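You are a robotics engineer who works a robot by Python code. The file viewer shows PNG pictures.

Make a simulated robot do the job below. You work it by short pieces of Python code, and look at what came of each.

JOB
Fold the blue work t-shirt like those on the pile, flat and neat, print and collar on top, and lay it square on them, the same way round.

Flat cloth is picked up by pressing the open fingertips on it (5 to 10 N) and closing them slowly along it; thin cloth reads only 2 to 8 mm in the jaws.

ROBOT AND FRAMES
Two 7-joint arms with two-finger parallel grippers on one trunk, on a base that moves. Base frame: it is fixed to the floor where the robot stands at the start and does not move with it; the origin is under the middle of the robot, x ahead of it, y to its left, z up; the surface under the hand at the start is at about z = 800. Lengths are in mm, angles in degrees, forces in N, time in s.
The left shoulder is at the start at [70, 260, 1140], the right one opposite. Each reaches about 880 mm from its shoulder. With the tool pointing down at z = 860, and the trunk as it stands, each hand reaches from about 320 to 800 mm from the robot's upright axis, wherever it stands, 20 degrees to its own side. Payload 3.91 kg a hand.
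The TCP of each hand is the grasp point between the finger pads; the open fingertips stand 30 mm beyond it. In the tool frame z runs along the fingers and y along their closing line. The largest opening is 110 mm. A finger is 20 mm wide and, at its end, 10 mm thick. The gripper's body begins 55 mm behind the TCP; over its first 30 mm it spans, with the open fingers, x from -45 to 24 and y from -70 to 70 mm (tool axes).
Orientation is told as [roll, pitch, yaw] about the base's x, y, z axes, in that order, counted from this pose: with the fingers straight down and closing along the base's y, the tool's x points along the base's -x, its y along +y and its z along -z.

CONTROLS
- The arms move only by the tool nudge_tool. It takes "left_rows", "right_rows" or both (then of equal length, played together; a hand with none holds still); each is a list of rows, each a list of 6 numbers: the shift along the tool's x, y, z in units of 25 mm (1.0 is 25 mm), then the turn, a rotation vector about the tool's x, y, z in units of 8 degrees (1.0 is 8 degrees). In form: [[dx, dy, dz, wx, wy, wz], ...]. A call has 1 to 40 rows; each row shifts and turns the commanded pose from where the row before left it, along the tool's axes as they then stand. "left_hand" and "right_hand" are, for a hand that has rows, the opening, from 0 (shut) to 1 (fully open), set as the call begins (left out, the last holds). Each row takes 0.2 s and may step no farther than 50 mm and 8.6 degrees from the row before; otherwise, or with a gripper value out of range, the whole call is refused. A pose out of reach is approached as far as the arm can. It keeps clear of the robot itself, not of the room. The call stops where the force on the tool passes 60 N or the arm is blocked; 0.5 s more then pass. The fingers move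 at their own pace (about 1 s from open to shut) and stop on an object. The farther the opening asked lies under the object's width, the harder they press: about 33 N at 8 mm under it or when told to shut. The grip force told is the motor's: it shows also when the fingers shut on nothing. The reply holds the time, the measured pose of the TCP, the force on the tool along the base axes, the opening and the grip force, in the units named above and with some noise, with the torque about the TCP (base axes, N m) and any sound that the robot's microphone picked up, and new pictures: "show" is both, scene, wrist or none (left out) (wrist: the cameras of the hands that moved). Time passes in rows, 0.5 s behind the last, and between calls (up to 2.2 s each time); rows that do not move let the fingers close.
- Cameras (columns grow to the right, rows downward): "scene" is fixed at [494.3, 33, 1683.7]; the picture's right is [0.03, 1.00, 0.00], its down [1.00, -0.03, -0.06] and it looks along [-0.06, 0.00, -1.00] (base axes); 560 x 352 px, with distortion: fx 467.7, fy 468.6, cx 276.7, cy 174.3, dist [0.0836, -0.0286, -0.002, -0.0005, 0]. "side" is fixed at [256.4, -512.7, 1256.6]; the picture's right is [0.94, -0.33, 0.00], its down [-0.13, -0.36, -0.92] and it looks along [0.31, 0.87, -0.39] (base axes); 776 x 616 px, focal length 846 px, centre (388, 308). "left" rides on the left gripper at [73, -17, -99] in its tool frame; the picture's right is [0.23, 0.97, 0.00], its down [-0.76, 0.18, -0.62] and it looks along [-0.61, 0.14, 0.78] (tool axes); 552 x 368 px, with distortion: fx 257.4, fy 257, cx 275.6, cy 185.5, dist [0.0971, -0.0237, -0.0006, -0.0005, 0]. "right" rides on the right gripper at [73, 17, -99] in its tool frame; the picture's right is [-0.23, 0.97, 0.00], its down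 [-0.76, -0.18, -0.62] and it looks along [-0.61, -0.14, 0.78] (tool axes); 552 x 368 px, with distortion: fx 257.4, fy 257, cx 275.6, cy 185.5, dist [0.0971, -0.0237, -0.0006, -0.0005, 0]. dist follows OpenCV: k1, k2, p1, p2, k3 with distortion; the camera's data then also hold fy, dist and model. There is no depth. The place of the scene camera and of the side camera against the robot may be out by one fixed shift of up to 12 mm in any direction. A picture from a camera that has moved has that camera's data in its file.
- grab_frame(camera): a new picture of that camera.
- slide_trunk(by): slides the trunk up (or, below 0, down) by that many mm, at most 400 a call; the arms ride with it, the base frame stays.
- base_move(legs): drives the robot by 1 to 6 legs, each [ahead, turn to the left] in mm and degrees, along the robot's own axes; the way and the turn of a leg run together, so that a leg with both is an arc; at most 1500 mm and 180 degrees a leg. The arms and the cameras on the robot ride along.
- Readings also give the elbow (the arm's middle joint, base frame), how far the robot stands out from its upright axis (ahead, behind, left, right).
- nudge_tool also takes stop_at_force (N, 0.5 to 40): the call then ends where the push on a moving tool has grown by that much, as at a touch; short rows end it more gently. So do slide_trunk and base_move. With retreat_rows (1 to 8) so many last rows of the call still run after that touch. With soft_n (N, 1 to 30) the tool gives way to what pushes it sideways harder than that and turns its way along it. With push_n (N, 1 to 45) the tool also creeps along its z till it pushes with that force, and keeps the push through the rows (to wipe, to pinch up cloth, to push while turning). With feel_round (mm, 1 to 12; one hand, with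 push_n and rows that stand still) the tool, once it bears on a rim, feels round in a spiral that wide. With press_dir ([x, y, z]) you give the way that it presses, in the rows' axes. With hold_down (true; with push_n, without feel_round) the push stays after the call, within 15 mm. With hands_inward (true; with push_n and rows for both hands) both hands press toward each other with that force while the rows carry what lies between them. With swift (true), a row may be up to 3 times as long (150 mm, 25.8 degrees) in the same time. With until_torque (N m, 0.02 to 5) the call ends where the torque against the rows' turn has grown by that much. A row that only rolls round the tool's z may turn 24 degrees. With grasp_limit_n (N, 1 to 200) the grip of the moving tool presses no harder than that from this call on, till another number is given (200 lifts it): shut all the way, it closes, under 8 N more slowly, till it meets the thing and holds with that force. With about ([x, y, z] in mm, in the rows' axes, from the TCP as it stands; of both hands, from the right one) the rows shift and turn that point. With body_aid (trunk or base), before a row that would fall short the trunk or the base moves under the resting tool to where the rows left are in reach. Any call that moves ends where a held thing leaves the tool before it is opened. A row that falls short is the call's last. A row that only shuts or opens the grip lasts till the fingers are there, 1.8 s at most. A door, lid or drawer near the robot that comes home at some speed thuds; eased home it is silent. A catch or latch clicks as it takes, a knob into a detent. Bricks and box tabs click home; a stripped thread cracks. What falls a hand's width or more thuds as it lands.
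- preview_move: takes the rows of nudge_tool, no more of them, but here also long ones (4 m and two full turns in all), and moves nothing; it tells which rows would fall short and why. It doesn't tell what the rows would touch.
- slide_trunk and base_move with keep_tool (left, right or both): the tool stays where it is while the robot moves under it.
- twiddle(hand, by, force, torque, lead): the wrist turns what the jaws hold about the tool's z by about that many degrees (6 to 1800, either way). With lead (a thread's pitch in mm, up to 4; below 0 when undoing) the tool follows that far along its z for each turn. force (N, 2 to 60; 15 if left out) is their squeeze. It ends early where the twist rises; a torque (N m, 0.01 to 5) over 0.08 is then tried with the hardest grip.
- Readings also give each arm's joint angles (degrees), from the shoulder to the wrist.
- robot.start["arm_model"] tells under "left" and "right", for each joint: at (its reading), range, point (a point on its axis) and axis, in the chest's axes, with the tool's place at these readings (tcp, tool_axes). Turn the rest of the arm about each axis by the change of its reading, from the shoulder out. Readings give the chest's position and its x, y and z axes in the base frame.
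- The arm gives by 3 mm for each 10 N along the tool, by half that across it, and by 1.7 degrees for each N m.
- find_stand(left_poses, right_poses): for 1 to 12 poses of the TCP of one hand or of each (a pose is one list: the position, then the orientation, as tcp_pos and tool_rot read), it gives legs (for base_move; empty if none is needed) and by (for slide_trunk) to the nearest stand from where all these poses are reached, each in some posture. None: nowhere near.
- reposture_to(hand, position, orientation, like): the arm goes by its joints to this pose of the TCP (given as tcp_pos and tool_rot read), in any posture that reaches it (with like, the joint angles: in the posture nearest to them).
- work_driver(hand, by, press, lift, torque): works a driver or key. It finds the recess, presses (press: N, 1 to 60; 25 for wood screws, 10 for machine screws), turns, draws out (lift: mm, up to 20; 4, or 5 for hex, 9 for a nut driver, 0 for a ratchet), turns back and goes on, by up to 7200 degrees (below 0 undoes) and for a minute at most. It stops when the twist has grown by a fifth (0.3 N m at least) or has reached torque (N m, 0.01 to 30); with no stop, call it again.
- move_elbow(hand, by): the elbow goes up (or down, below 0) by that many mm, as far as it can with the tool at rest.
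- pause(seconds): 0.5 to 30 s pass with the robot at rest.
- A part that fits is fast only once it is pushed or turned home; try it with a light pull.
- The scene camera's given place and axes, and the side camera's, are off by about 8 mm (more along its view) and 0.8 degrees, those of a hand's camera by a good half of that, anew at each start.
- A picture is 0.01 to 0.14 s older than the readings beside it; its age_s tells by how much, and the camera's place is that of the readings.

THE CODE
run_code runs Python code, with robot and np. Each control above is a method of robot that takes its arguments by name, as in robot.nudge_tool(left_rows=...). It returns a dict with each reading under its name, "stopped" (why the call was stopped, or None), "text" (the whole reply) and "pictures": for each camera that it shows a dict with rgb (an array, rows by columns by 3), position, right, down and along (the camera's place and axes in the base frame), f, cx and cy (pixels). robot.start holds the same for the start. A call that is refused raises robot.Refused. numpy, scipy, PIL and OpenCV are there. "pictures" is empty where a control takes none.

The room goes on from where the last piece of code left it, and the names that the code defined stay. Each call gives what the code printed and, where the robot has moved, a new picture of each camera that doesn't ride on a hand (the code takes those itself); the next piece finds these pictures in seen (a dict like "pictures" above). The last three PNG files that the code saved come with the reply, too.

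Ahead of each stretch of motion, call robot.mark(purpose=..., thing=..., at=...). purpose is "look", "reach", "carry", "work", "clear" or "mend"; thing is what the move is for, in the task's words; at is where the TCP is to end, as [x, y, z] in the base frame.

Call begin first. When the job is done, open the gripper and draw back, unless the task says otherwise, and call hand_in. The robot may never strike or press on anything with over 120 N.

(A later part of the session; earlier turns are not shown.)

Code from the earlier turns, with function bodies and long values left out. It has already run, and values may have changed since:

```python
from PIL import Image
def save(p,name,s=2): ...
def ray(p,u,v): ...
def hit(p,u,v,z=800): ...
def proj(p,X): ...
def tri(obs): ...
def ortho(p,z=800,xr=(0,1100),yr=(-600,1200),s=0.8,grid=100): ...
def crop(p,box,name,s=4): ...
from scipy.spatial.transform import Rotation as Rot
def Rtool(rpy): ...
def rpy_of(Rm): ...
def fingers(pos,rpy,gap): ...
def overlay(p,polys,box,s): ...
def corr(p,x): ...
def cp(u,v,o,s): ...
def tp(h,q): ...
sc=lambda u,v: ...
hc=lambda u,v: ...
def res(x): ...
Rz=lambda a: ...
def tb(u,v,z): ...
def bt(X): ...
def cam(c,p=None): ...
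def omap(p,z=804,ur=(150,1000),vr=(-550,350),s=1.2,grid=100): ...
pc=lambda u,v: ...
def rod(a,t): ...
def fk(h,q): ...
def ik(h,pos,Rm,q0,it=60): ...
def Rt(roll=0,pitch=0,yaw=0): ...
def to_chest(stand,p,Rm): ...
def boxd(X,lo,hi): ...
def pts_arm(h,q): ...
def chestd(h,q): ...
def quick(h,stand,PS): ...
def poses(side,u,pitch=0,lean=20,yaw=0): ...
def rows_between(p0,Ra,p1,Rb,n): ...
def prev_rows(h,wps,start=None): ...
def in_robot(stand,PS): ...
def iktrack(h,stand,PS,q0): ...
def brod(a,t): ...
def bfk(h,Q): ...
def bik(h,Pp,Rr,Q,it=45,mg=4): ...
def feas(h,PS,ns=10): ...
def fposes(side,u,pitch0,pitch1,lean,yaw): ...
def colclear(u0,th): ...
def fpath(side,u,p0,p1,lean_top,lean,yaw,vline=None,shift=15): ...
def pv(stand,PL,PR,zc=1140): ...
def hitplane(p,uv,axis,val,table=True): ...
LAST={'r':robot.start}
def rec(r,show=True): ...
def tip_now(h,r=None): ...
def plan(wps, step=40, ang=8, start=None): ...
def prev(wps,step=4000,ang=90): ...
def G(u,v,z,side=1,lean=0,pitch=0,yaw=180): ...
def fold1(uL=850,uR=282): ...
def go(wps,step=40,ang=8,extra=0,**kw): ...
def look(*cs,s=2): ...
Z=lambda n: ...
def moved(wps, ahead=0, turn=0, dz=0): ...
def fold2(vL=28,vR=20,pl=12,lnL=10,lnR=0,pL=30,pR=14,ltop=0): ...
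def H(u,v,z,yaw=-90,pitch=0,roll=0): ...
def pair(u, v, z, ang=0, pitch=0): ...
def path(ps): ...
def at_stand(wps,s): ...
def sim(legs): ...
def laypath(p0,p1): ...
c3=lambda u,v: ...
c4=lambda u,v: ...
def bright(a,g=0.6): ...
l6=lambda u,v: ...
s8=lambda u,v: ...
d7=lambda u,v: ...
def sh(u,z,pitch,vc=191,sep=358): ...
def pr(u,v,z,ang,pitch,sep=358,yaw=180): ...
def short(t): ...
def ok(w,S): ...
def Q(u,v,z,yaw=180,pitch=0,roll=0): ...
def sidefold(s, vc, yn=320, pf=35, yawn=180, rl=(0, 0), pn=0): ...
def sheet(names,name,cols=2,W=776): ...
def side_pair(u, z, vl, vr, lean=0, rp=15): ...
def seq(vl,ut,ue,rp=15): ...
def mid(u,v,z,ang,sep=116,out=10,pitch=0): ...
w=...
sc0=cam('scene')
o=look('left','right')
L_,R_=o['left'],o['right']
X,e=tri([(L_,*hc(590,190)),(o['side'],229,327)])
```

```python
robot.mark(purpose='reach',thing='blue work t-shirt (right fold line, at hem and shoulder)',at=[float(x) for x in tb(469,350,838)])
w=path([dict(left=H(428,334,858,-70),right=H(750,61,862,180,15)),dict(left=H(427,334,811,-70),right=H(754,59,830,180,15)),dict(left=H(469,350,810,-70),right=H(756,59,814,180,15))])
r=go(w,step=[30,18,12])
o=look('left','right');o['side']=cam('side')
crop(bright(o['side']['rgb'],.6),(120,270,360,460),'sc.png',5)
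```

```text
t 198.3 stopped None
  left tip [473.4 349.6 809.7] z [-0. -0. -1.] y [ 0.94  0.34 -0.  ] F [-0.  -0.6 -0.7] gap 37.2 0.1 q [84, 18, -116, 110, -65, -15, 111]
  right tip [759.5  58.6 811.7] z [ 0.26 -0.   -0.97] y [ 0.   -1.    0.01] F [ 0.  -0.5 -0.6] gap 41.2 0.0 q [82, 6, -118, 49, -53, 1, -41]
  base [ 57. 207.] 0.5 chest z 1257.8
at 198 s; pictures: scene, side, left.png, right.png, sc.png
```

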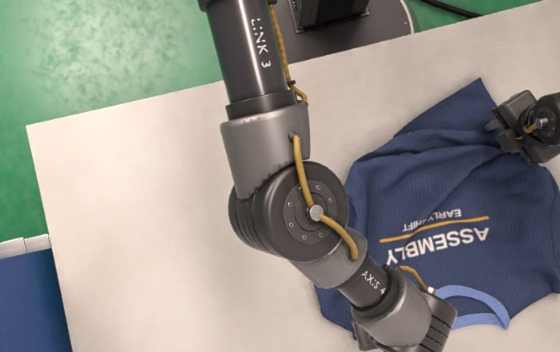

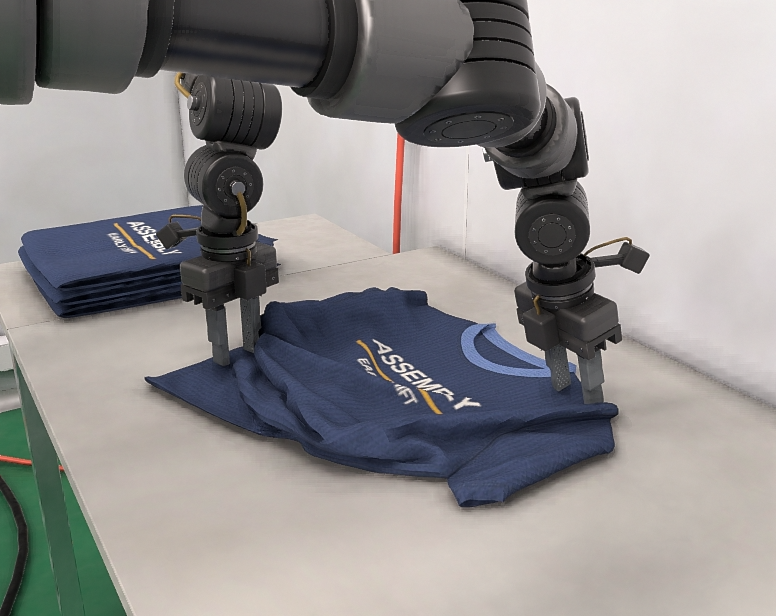

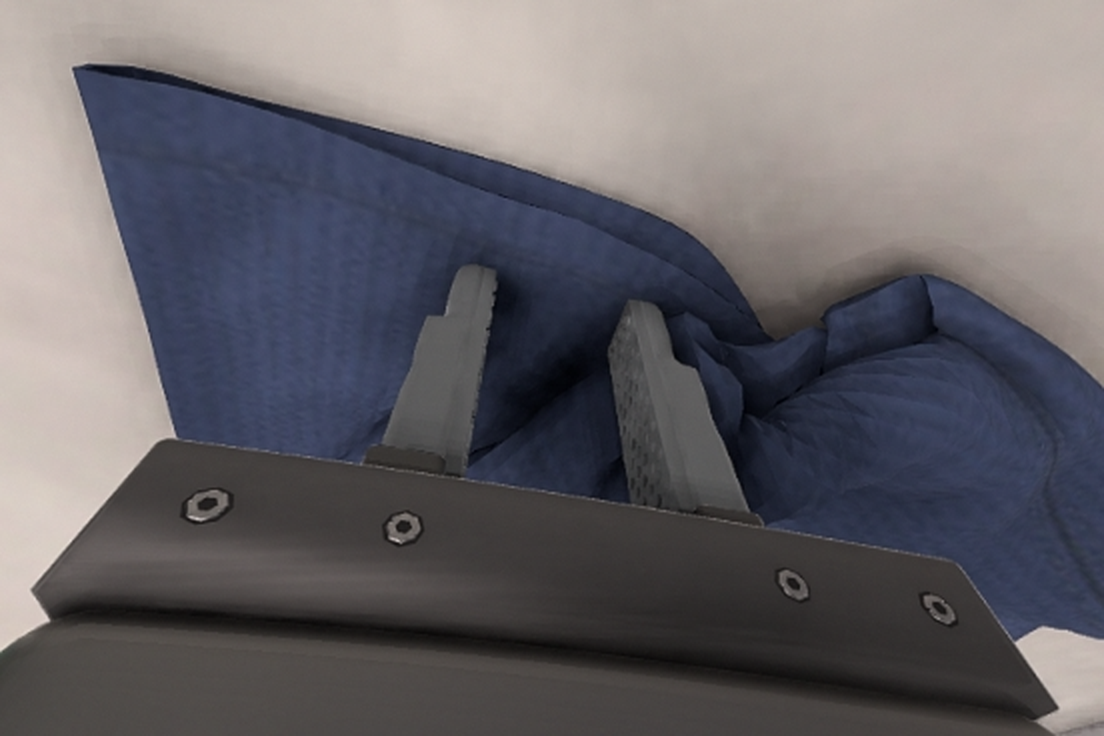

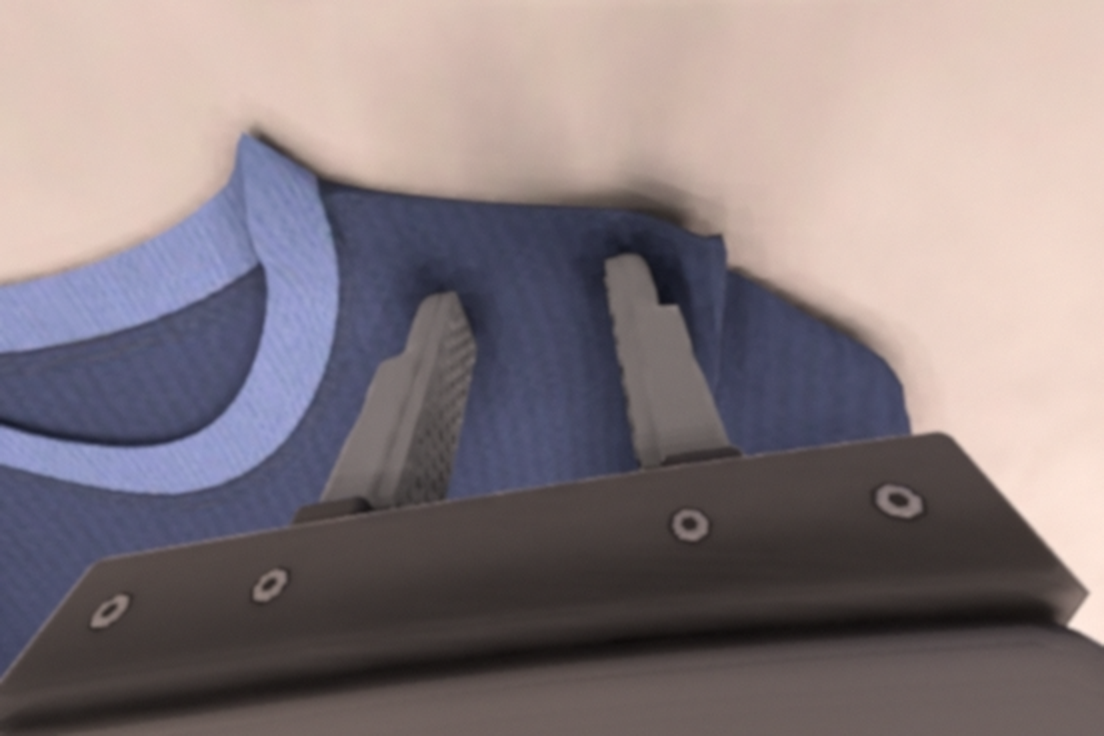

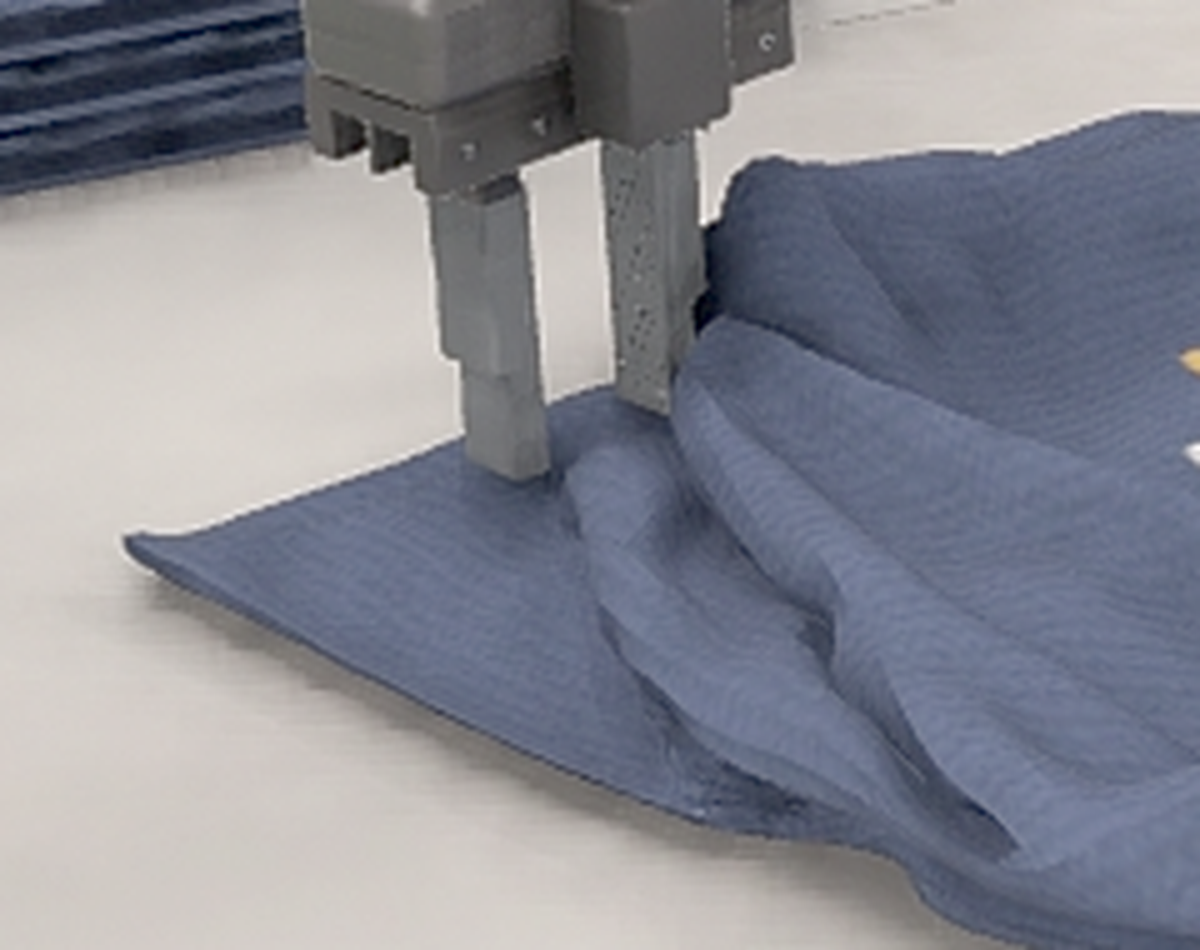

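```python
L_=o['left']
c=hitplane(L_,hc(75,68),2,808);e1=hitplane(L_,hc(480,190),2,806);e2=hitplane(L_,hc(630,243),2,806);print(c,e1,e2)
d=(e2-c)[:2];d=d/np.linalg.norm(d);pl=np.array([471.5,352.])-c[:2];print('along hem',pl@d,'inward',pl@np.array([d[1],-d[0]]))
r=go(path([dict(left=H(471.5,352,804,-70),right=H(759,59,806,180,15))]),step=9,extra=3,push_n=7)
r=rec(robot.nudge_tool(left_rows=Z(7),right_rows=Z(7),left_hand=0,right_hand=0,push_n=7,grasp_limit_n=60))
o=look('left','right');o['side']=cam('side')
crop(bright(o['side']['rgb'],.6),(120,270,360,460),'sc.png',5)
```

```text
[358. 344. 808.] [438. 369. 806.] [479. 379. 806.]
along hem 111.25329768906195 inward 23.85275148298331
t 199.3 stopped None
  left tip [472.2 351.2 802.6] z [ 0. -0. -1.] y [0.94 0.34 0.  ] F [ 1.3 -2.   8. ] gap 37.2 0.0 q [83, 18, -116, 110, -65, -16, 110]
  right tip [761.6  58.1 805.2] z [ 0.26  0.   -0.97] y [ 0. -1. -0.] F [-1.  -0.   7.5] gap 41.2 0.2 q [82, 6, -118, 47, -52, 2, -42]
  base [ 57. 207.] 0.5 chest z 1256.9
t 202.1 stopped None
  left tip [472.4 351.2 802.8] z [ 0.01  0.   -1.  ] y [0.94 0.34 0.01] F [0.1 1.1 7.6] gap 3.3 33.2 q [83, 18, -116, 110, -65, -16, 110]
  right tip [761.9  58.4 805.2] z [ 0.26  0.01 -0.97] y [ 0.   -1.   -0.01] F [-0.1  0.2  7. ] gap 3.4 33.1 q [82, 6, -118, 47, -52, 2, -42]
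  base [ 57. 207.] 0.5 chest z 1256.8
at 202 s; pictures: scene, side, left.png, right.png, sc.png
```

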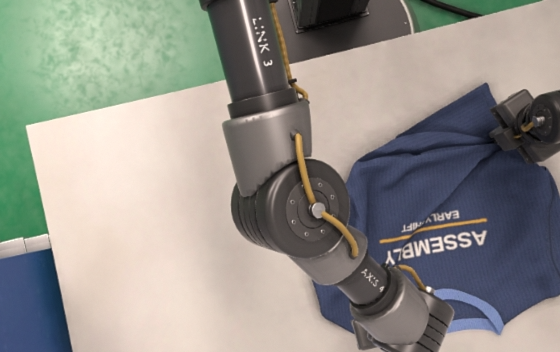

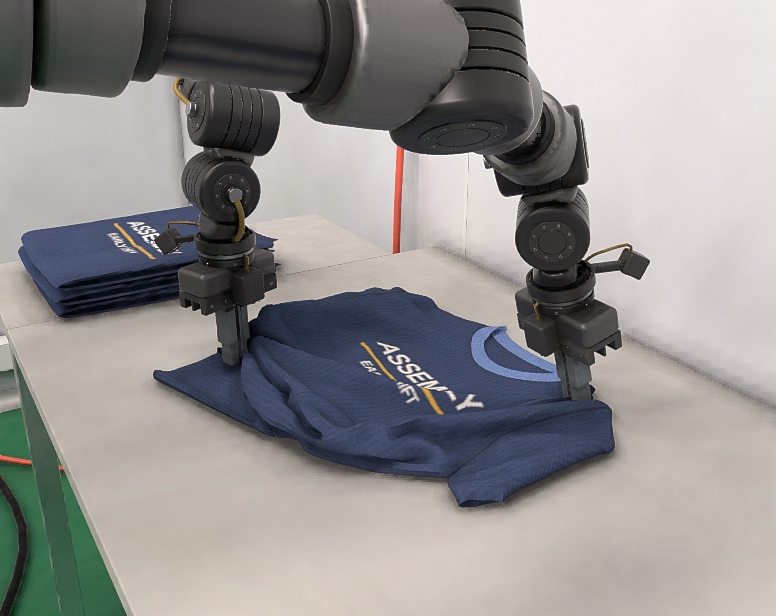

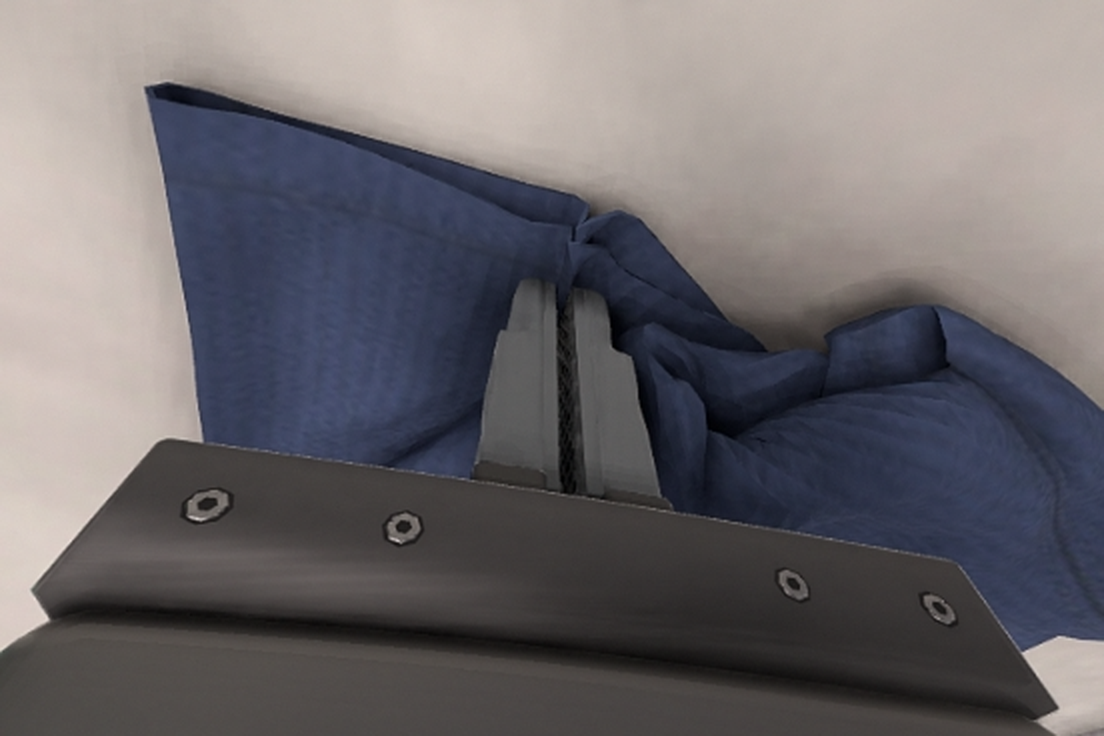

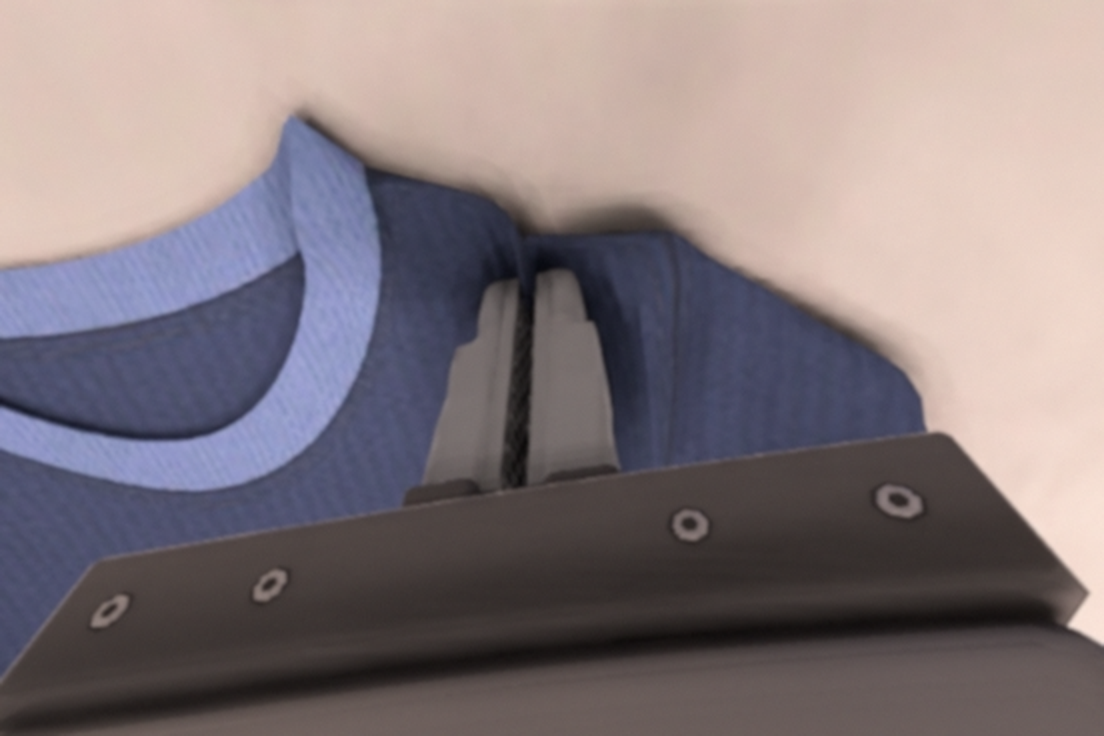

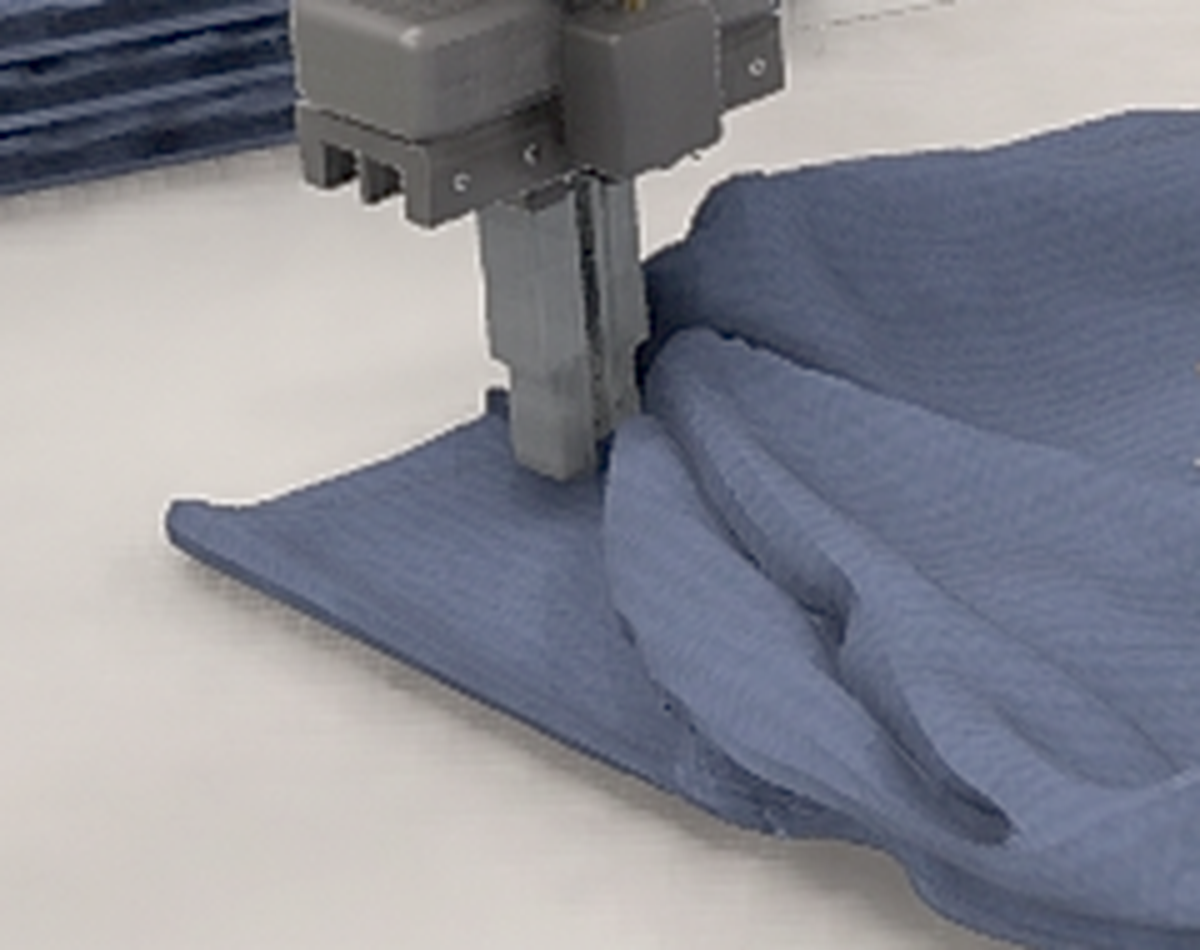

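```python
VL=485
def liftpath(ut,zt,lean,sep=598):
    return path([dict(left=H(475,355,850,-70),right=H(758,55,850,178,15)),dict(left=H(560,425,1050,-75),right=H(720,-20,1050,145,15)),
      side_pair(730,1250,VL-8,VL-sep+18,lean*0.6),side_pair(ut,zt,VL,VL-sep,lean)])
for ut,zt,lean in((830,1345,40),(840,1345,45),(850,1345,50),(840,1335,40)):
    w=liftpath(ut,zt,lean)
    w2=path([side_pair(ut-250,1060,VL,VL-610,10),side_pair(375,812,VL,VL-610,0)])
    print(ut,zt,lean,short(prev({h:w[h]+w2[h] for h in w},49,8.5)[0]))
```

```text
830 1345 40 every row is in reach
840 1345 45 every row is in reach
850 1345 50 every row is in reach
840 1335 40 every row is in reach
at 202 s; pictures: scene, side
```

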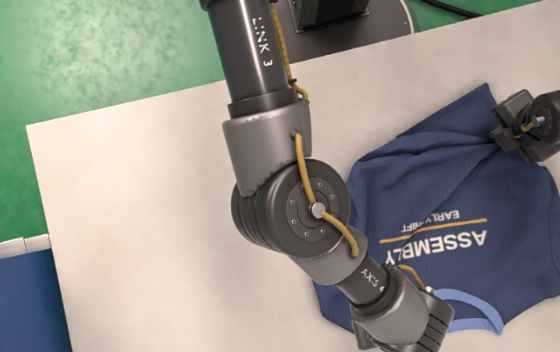

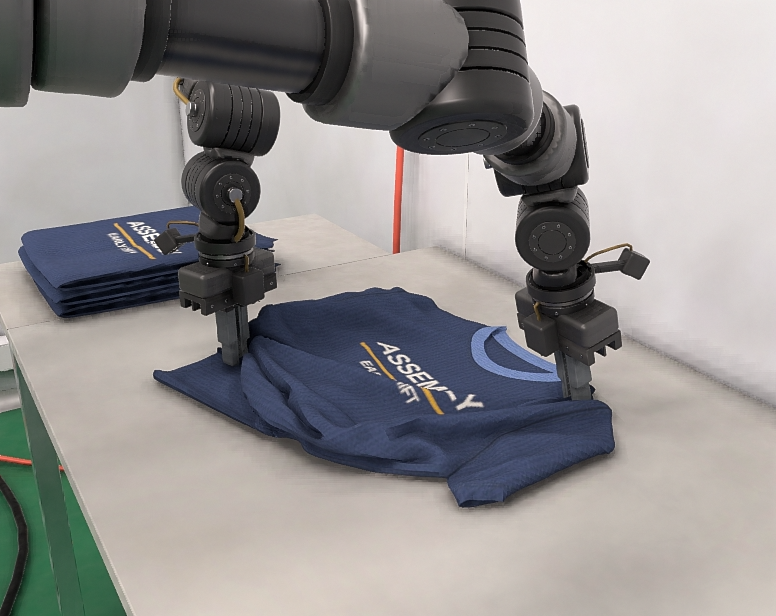

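```python
robot.mark(purpose='work',thing='blue work t-shirt (lift by the right fold line)',at=[float(x) for x in tb(824,VL,1366)])
r=go(liftpath(845,1345,45),step=[20,40,38,28],grasp_limit_n=200)
o=look('left','right');o['side']=cam('side');o['scene']=cam('scene')
im=Image.new('RGB',(1656,552));im.paste(Image.fromarray(bright(o['left']['rgb'],.7)).resize((828,552)),(0,0));im.paste(Image.fromarray(bright(o['right']['rgb'],.7)).resize((828,552)),(828,0));im.save('lr.png')
save(bright(o['side']['rgb'],.7),'side.png',1.4);save(bright(o['scene']['rgb'],.8),'scene.png',2)
```

```text
t 207.8 stopped None
  left tip [ 851.   484.5 1338.6] z [ 0.7  -0.   -0.72] y [ 0.72 -0.01  0.7 ] F [-0.5 -1.  -0.8] gap 2.9 33.0 q [129, 16, -123, 51, -59, 17, 41]
  right tip [ 845.1 -112.  1339.4] z [ 0.68 -0.26 -0.69] y [-0.71 -0.   -0.7 ] F [-0.4  1.  -0.7] gap 3.1 33.0 q [131, 13, -130, 52, -65, 10, 44]
  base [ 57. 207.] 0.5 chest z 1257.8
at 209 s; pictures: scene, side, lr.png, side.png, scene.png
```

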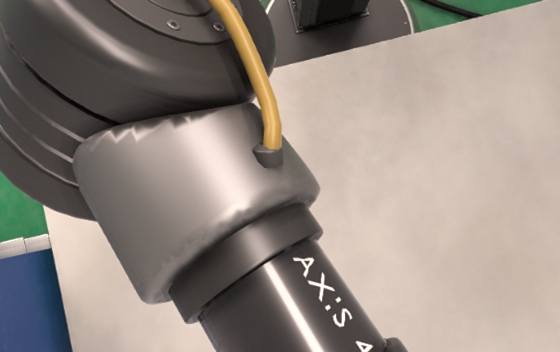

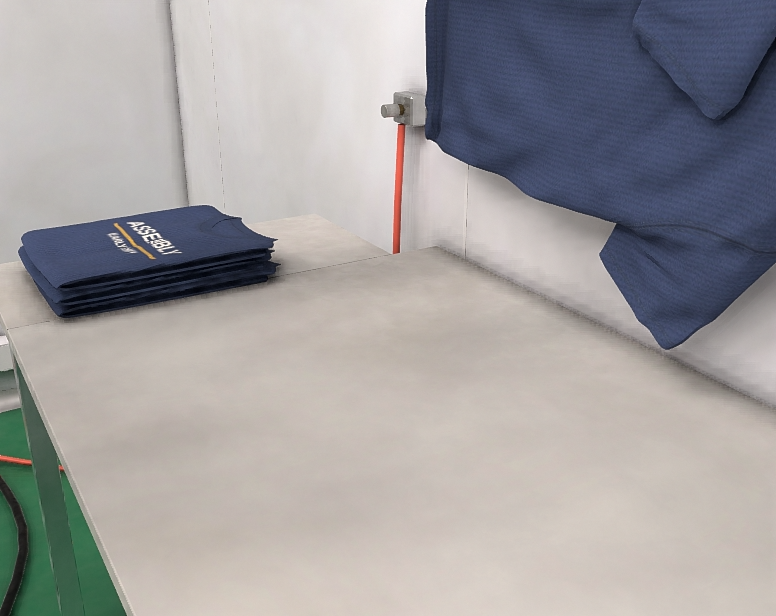

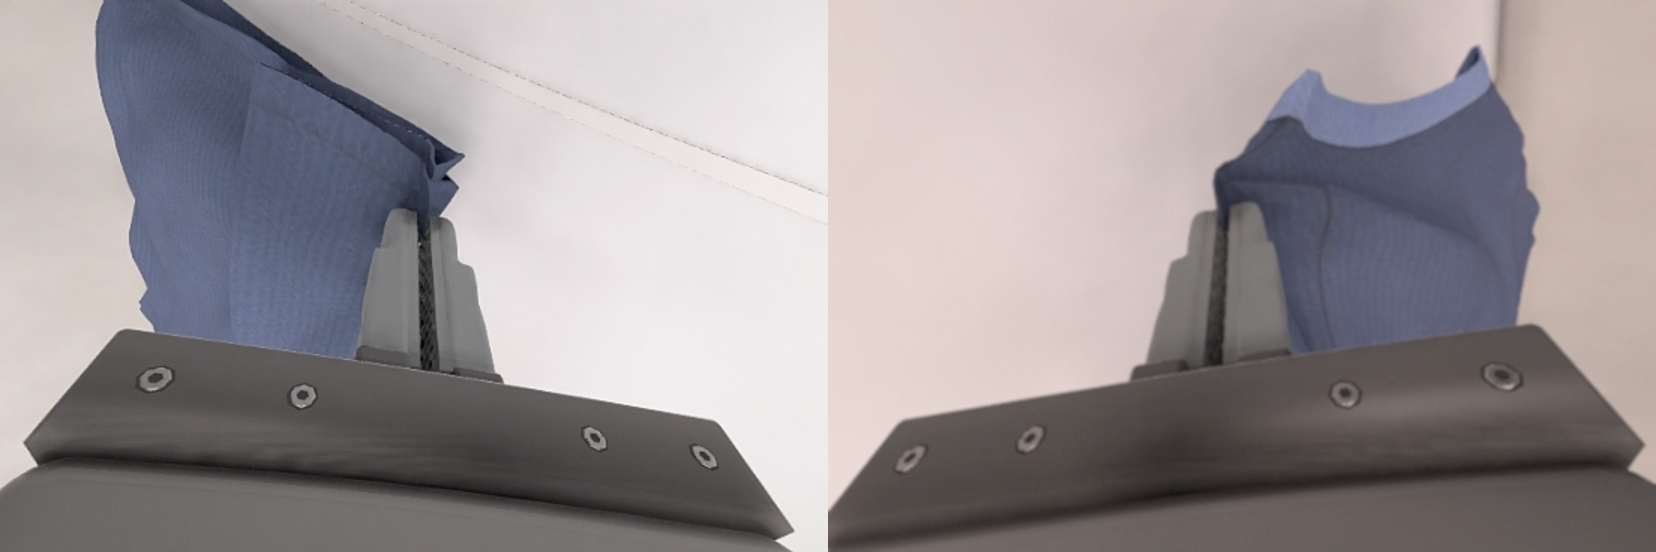

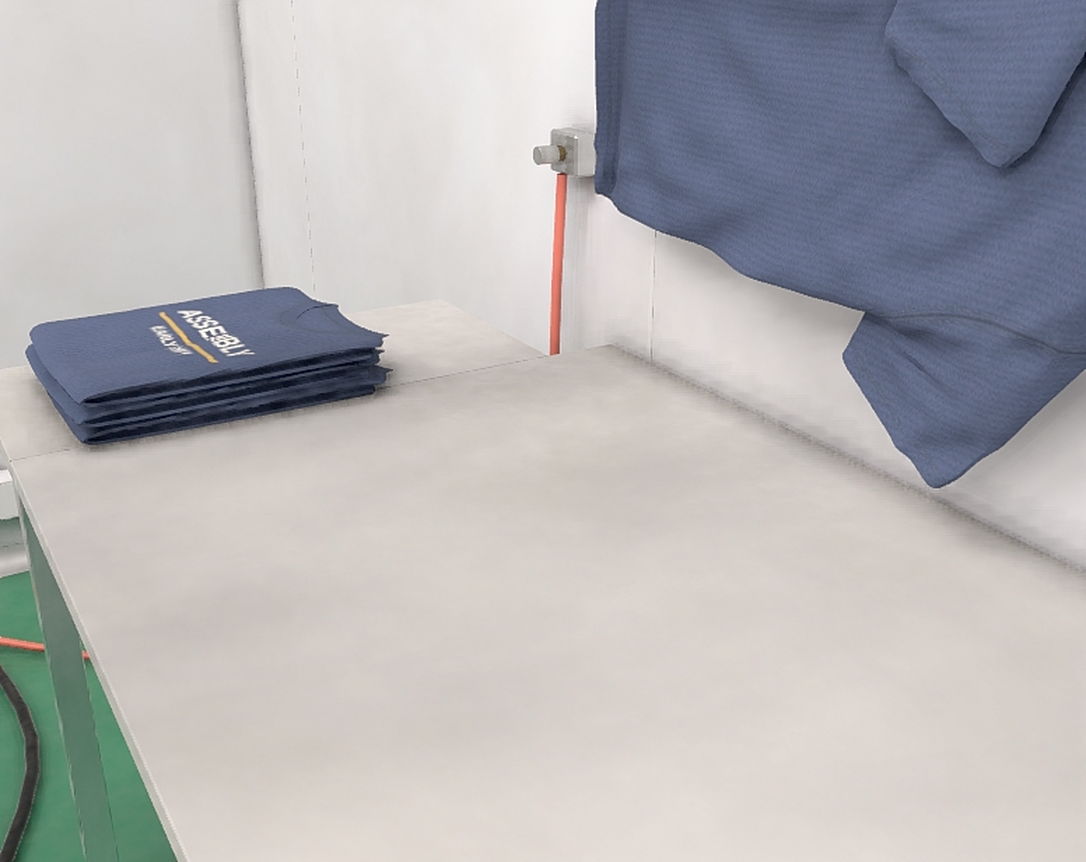

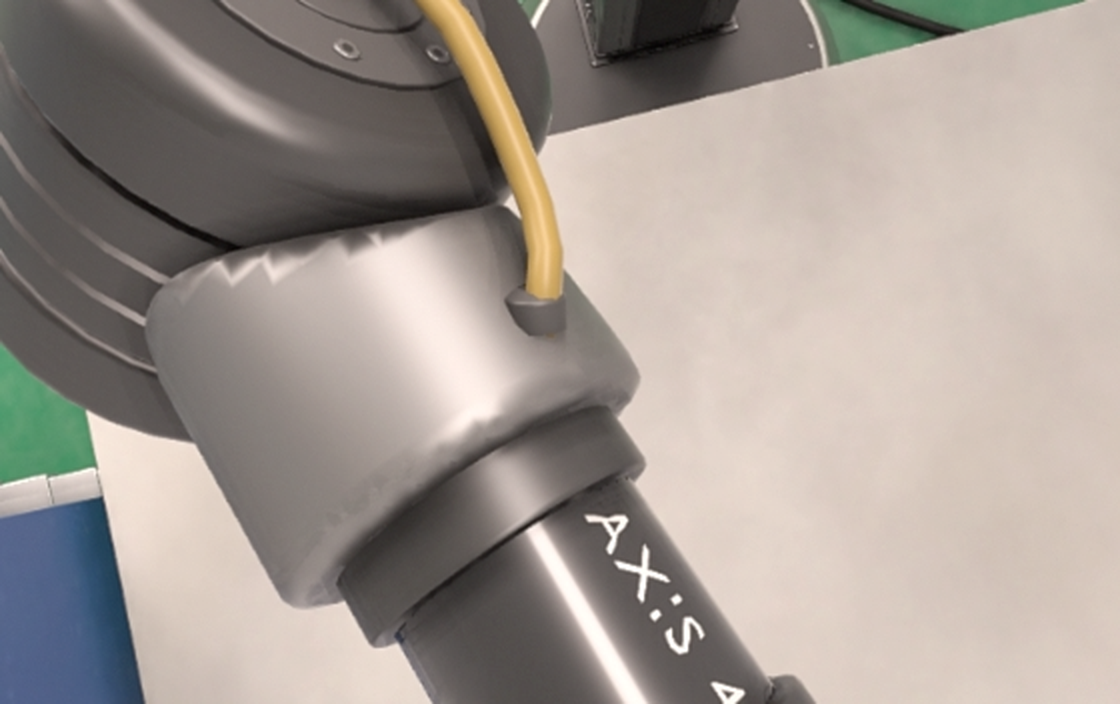

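```python
r=LAST['r'];print(bt(r['right_elbow']).round(),bt(r['left_elbow']).round())
for u in(840,860,880):print(u,[hitplane(o['side'],uv,0,u).tolist() for uv in[(430,140),(520,190),(615,222),(668,348),(715,118),(428,5)]])
```

```text
[ 424. -108. 1487.] [ 424.  548. 1478.]
840 [[840.0, 477.0, 1016.0], [840.0, 270.0, 987.0], [840.0, 105.0, 986.0], [840.0, 10.0, 869.0], [840.0, -8.0, 1117.0], [840.0, 488.0, 1200.0]]
860 [[860.0, 507.0, 1009.0], [860.0, 294.0, 979.0], [860.0, 124.0, 978.0], [860.0, 26.0, 858.0], [860.0, 8.0, 1113.0], [860.0, 518.0, 1198.0]]
880 [[880.0, 537.0, 1002.0], [880.0, 318.0, 971.0], [880.0, 143.0, 971.0], [880.0, 43.0, 846.0], [880.0, 23.0, 1109.0], [880.0, 548.0, 1197.0]]
at 209 s; pictures: none, as the robot has not moved
```

```python
robot.mark(purpose='work',thing='blue work t-shirt (lay it flat with the right side folded under)',at=[float(x) for x in tb(370,VL,845)])
def sp(u,z,lean,sep=608,rp=15): return side_pair(u,z,VL+(sep-598)/2,VL-598-(sep-598)/2,lean,rp)
r=go(path([sp(846,1300,43,604),sp(822,1255,40,606),sp(655,1065,20,608)]),step=[20,26,34])
o=look('left','right');o['side']=cam('side');o['scene']=cam('scene')
def lr(o,g=.7):
    im=Image.new('RGB',(1656,552));im.paste(Image.fromarray(bright(o['left']['rgb'],g)).resize((828,552),Image.LANCZOS),(0,0));im.paste(Image.fromarray(bright(o['right']['rgb'],g)).resize((828,552),Image.LANCZOS),(828,0));im.save('lr.png')
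lr(o)
```

```text
t 212.0 stopped None
  left tip [ 654.5  489.1 1062.9] z [ 0.35 -0.   -0.94] y [0.94 0.   0.35] F [-0.2 -1.8 -0.3] gap 2.9 32.6 q [119, 35, -120, 106, -63, 0, 68]
  right tip [ 657.2 -118.7 1065.2] z [ 0.34 -0.26 -0.91] y [-0.94  0.   -0.35] F [ 0.6  1.9 -0.1] gap 3.1 32.8 q [121, 31, -126, 105, -73, -4, 72]
  base [ 57. 207.] 0.5 chest z 1259.2
at 213 s; pictures: scene, side, left.png, right.png, lr.png
```

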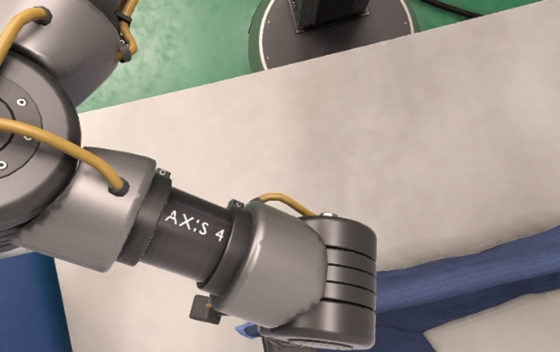

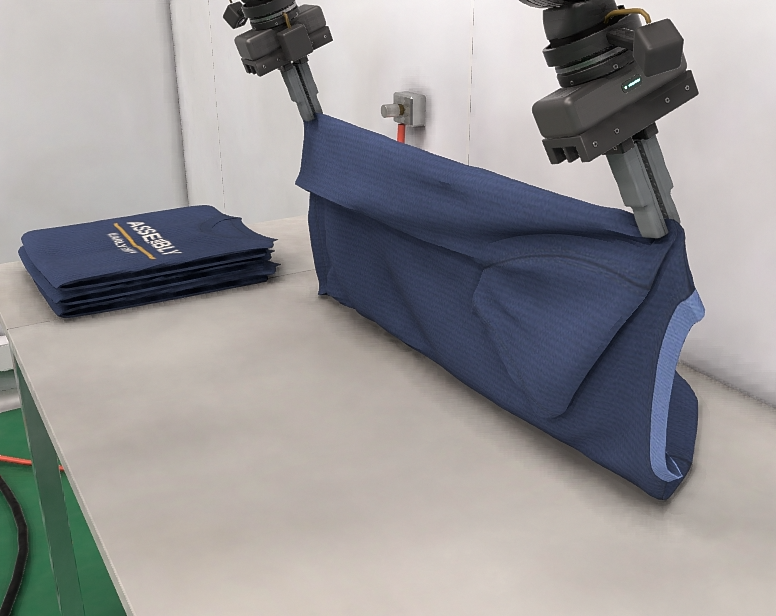

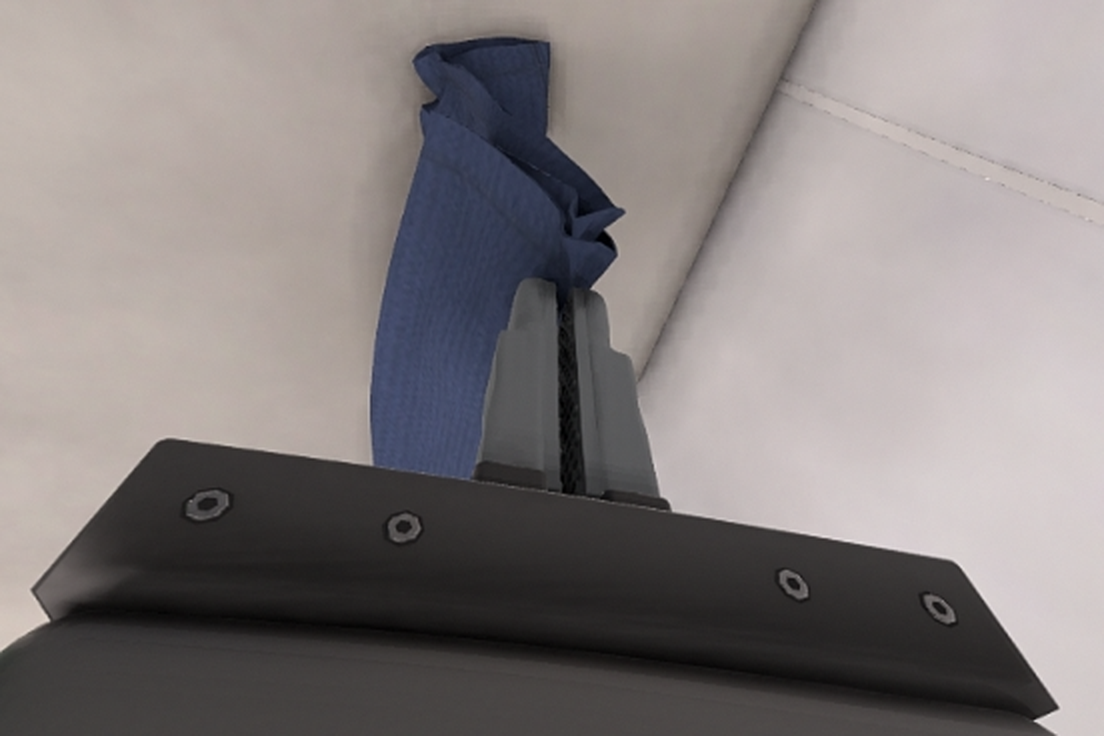

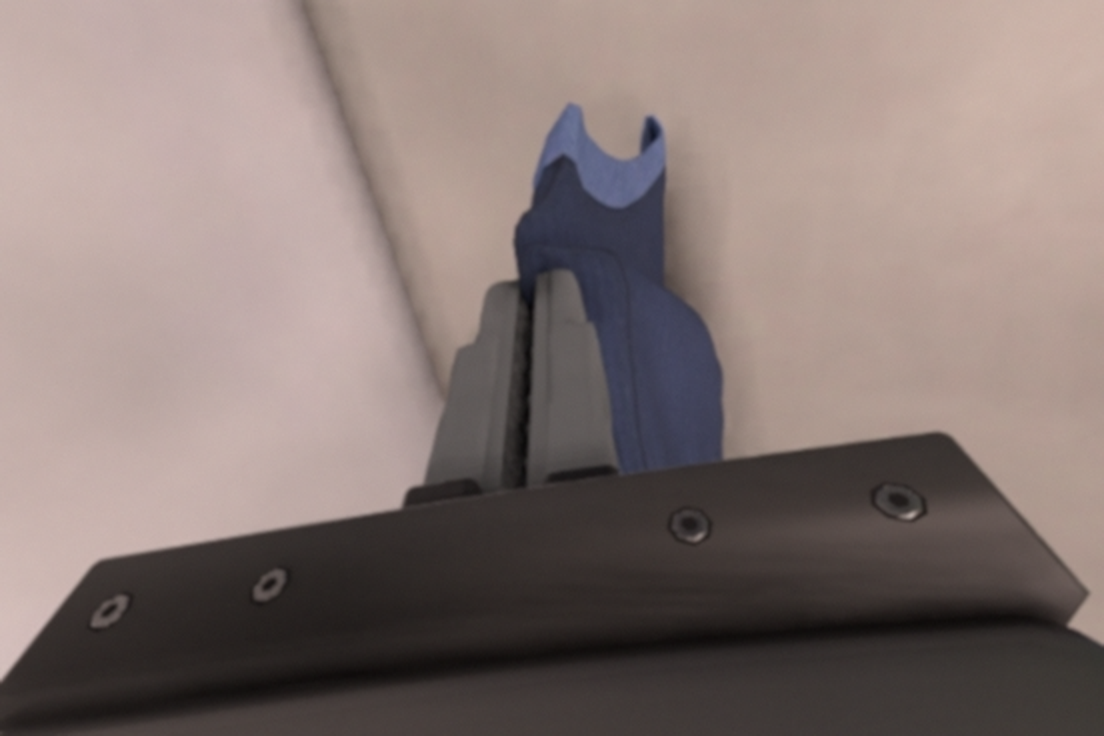

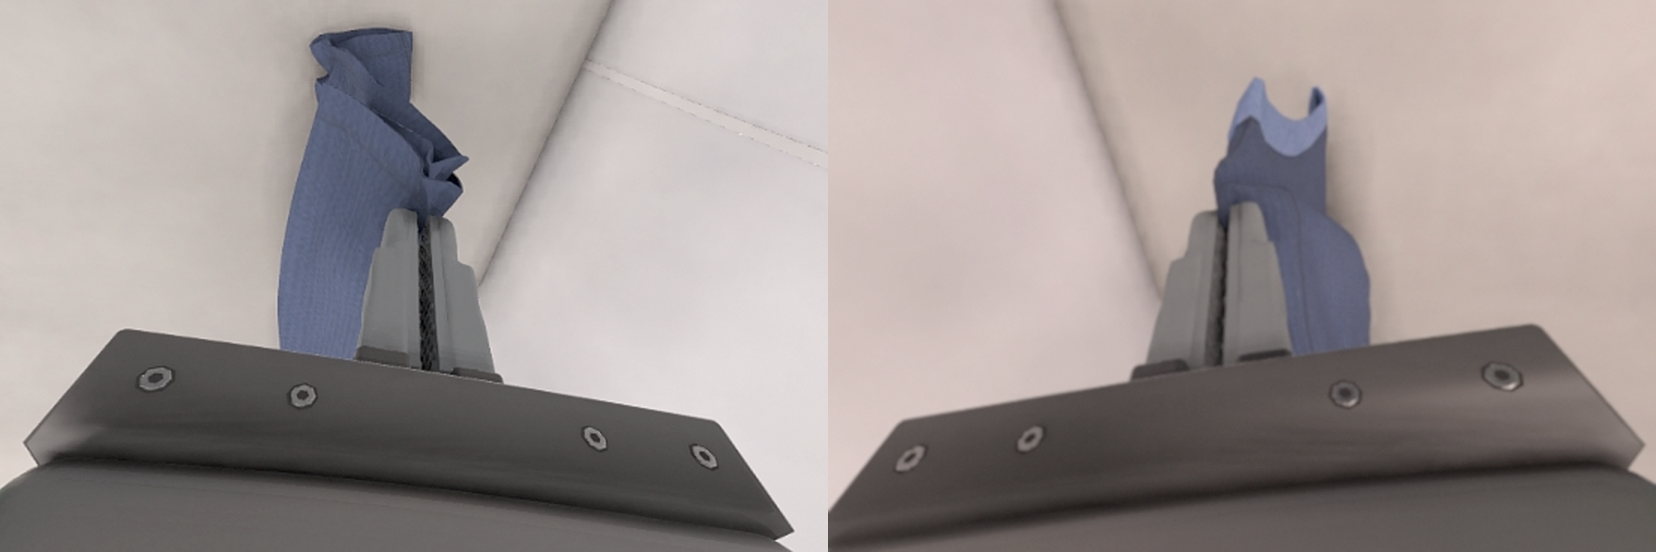

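```python
for le in(15,10,5,0):
    w=path([sp(610,1014,15),sp(495,901,le*.7+3),sp(437,859,le),sp(400,832,le),sp(368,816,le)])
    t=prev(w,30,8)[0];print(le,short(t))
    if t.startswith('every'):break
r=go(w,step=[28,28,24,20,14])
o=look('left','right');o['side']=cam('side');o['scene']=cam('scene');lr(o)
save(omap(o['scene'],806,(200,900),(-300,600),1.4),'map.png',1)
```

```text
15 every row is in reach
t 218.4 stopped None
  left tip [367.6 491.3 818.1] z [ 0.26  0.   -0.97] y [ 0.97 -0.    0.26] F [-0.4 -1.6 -0.1] gap 2.7 32.7 q [81, 36, -131, 143, -68, -56, 103]
  right tip [ 365.1 -115.4  816.5] z [ 0.25 -0.26 -0.93] y [-0.97  0.   -0.26] F [-0.7  1.4 -0.1] gap 3.1 33.2 q [82, 16, -147, 143, -84, -52, 141]
  base [ 57. 207.] 0.5 chest z 1260.2
at 218 s; pictures: scene, side, right.png, lr.png, map.png
```

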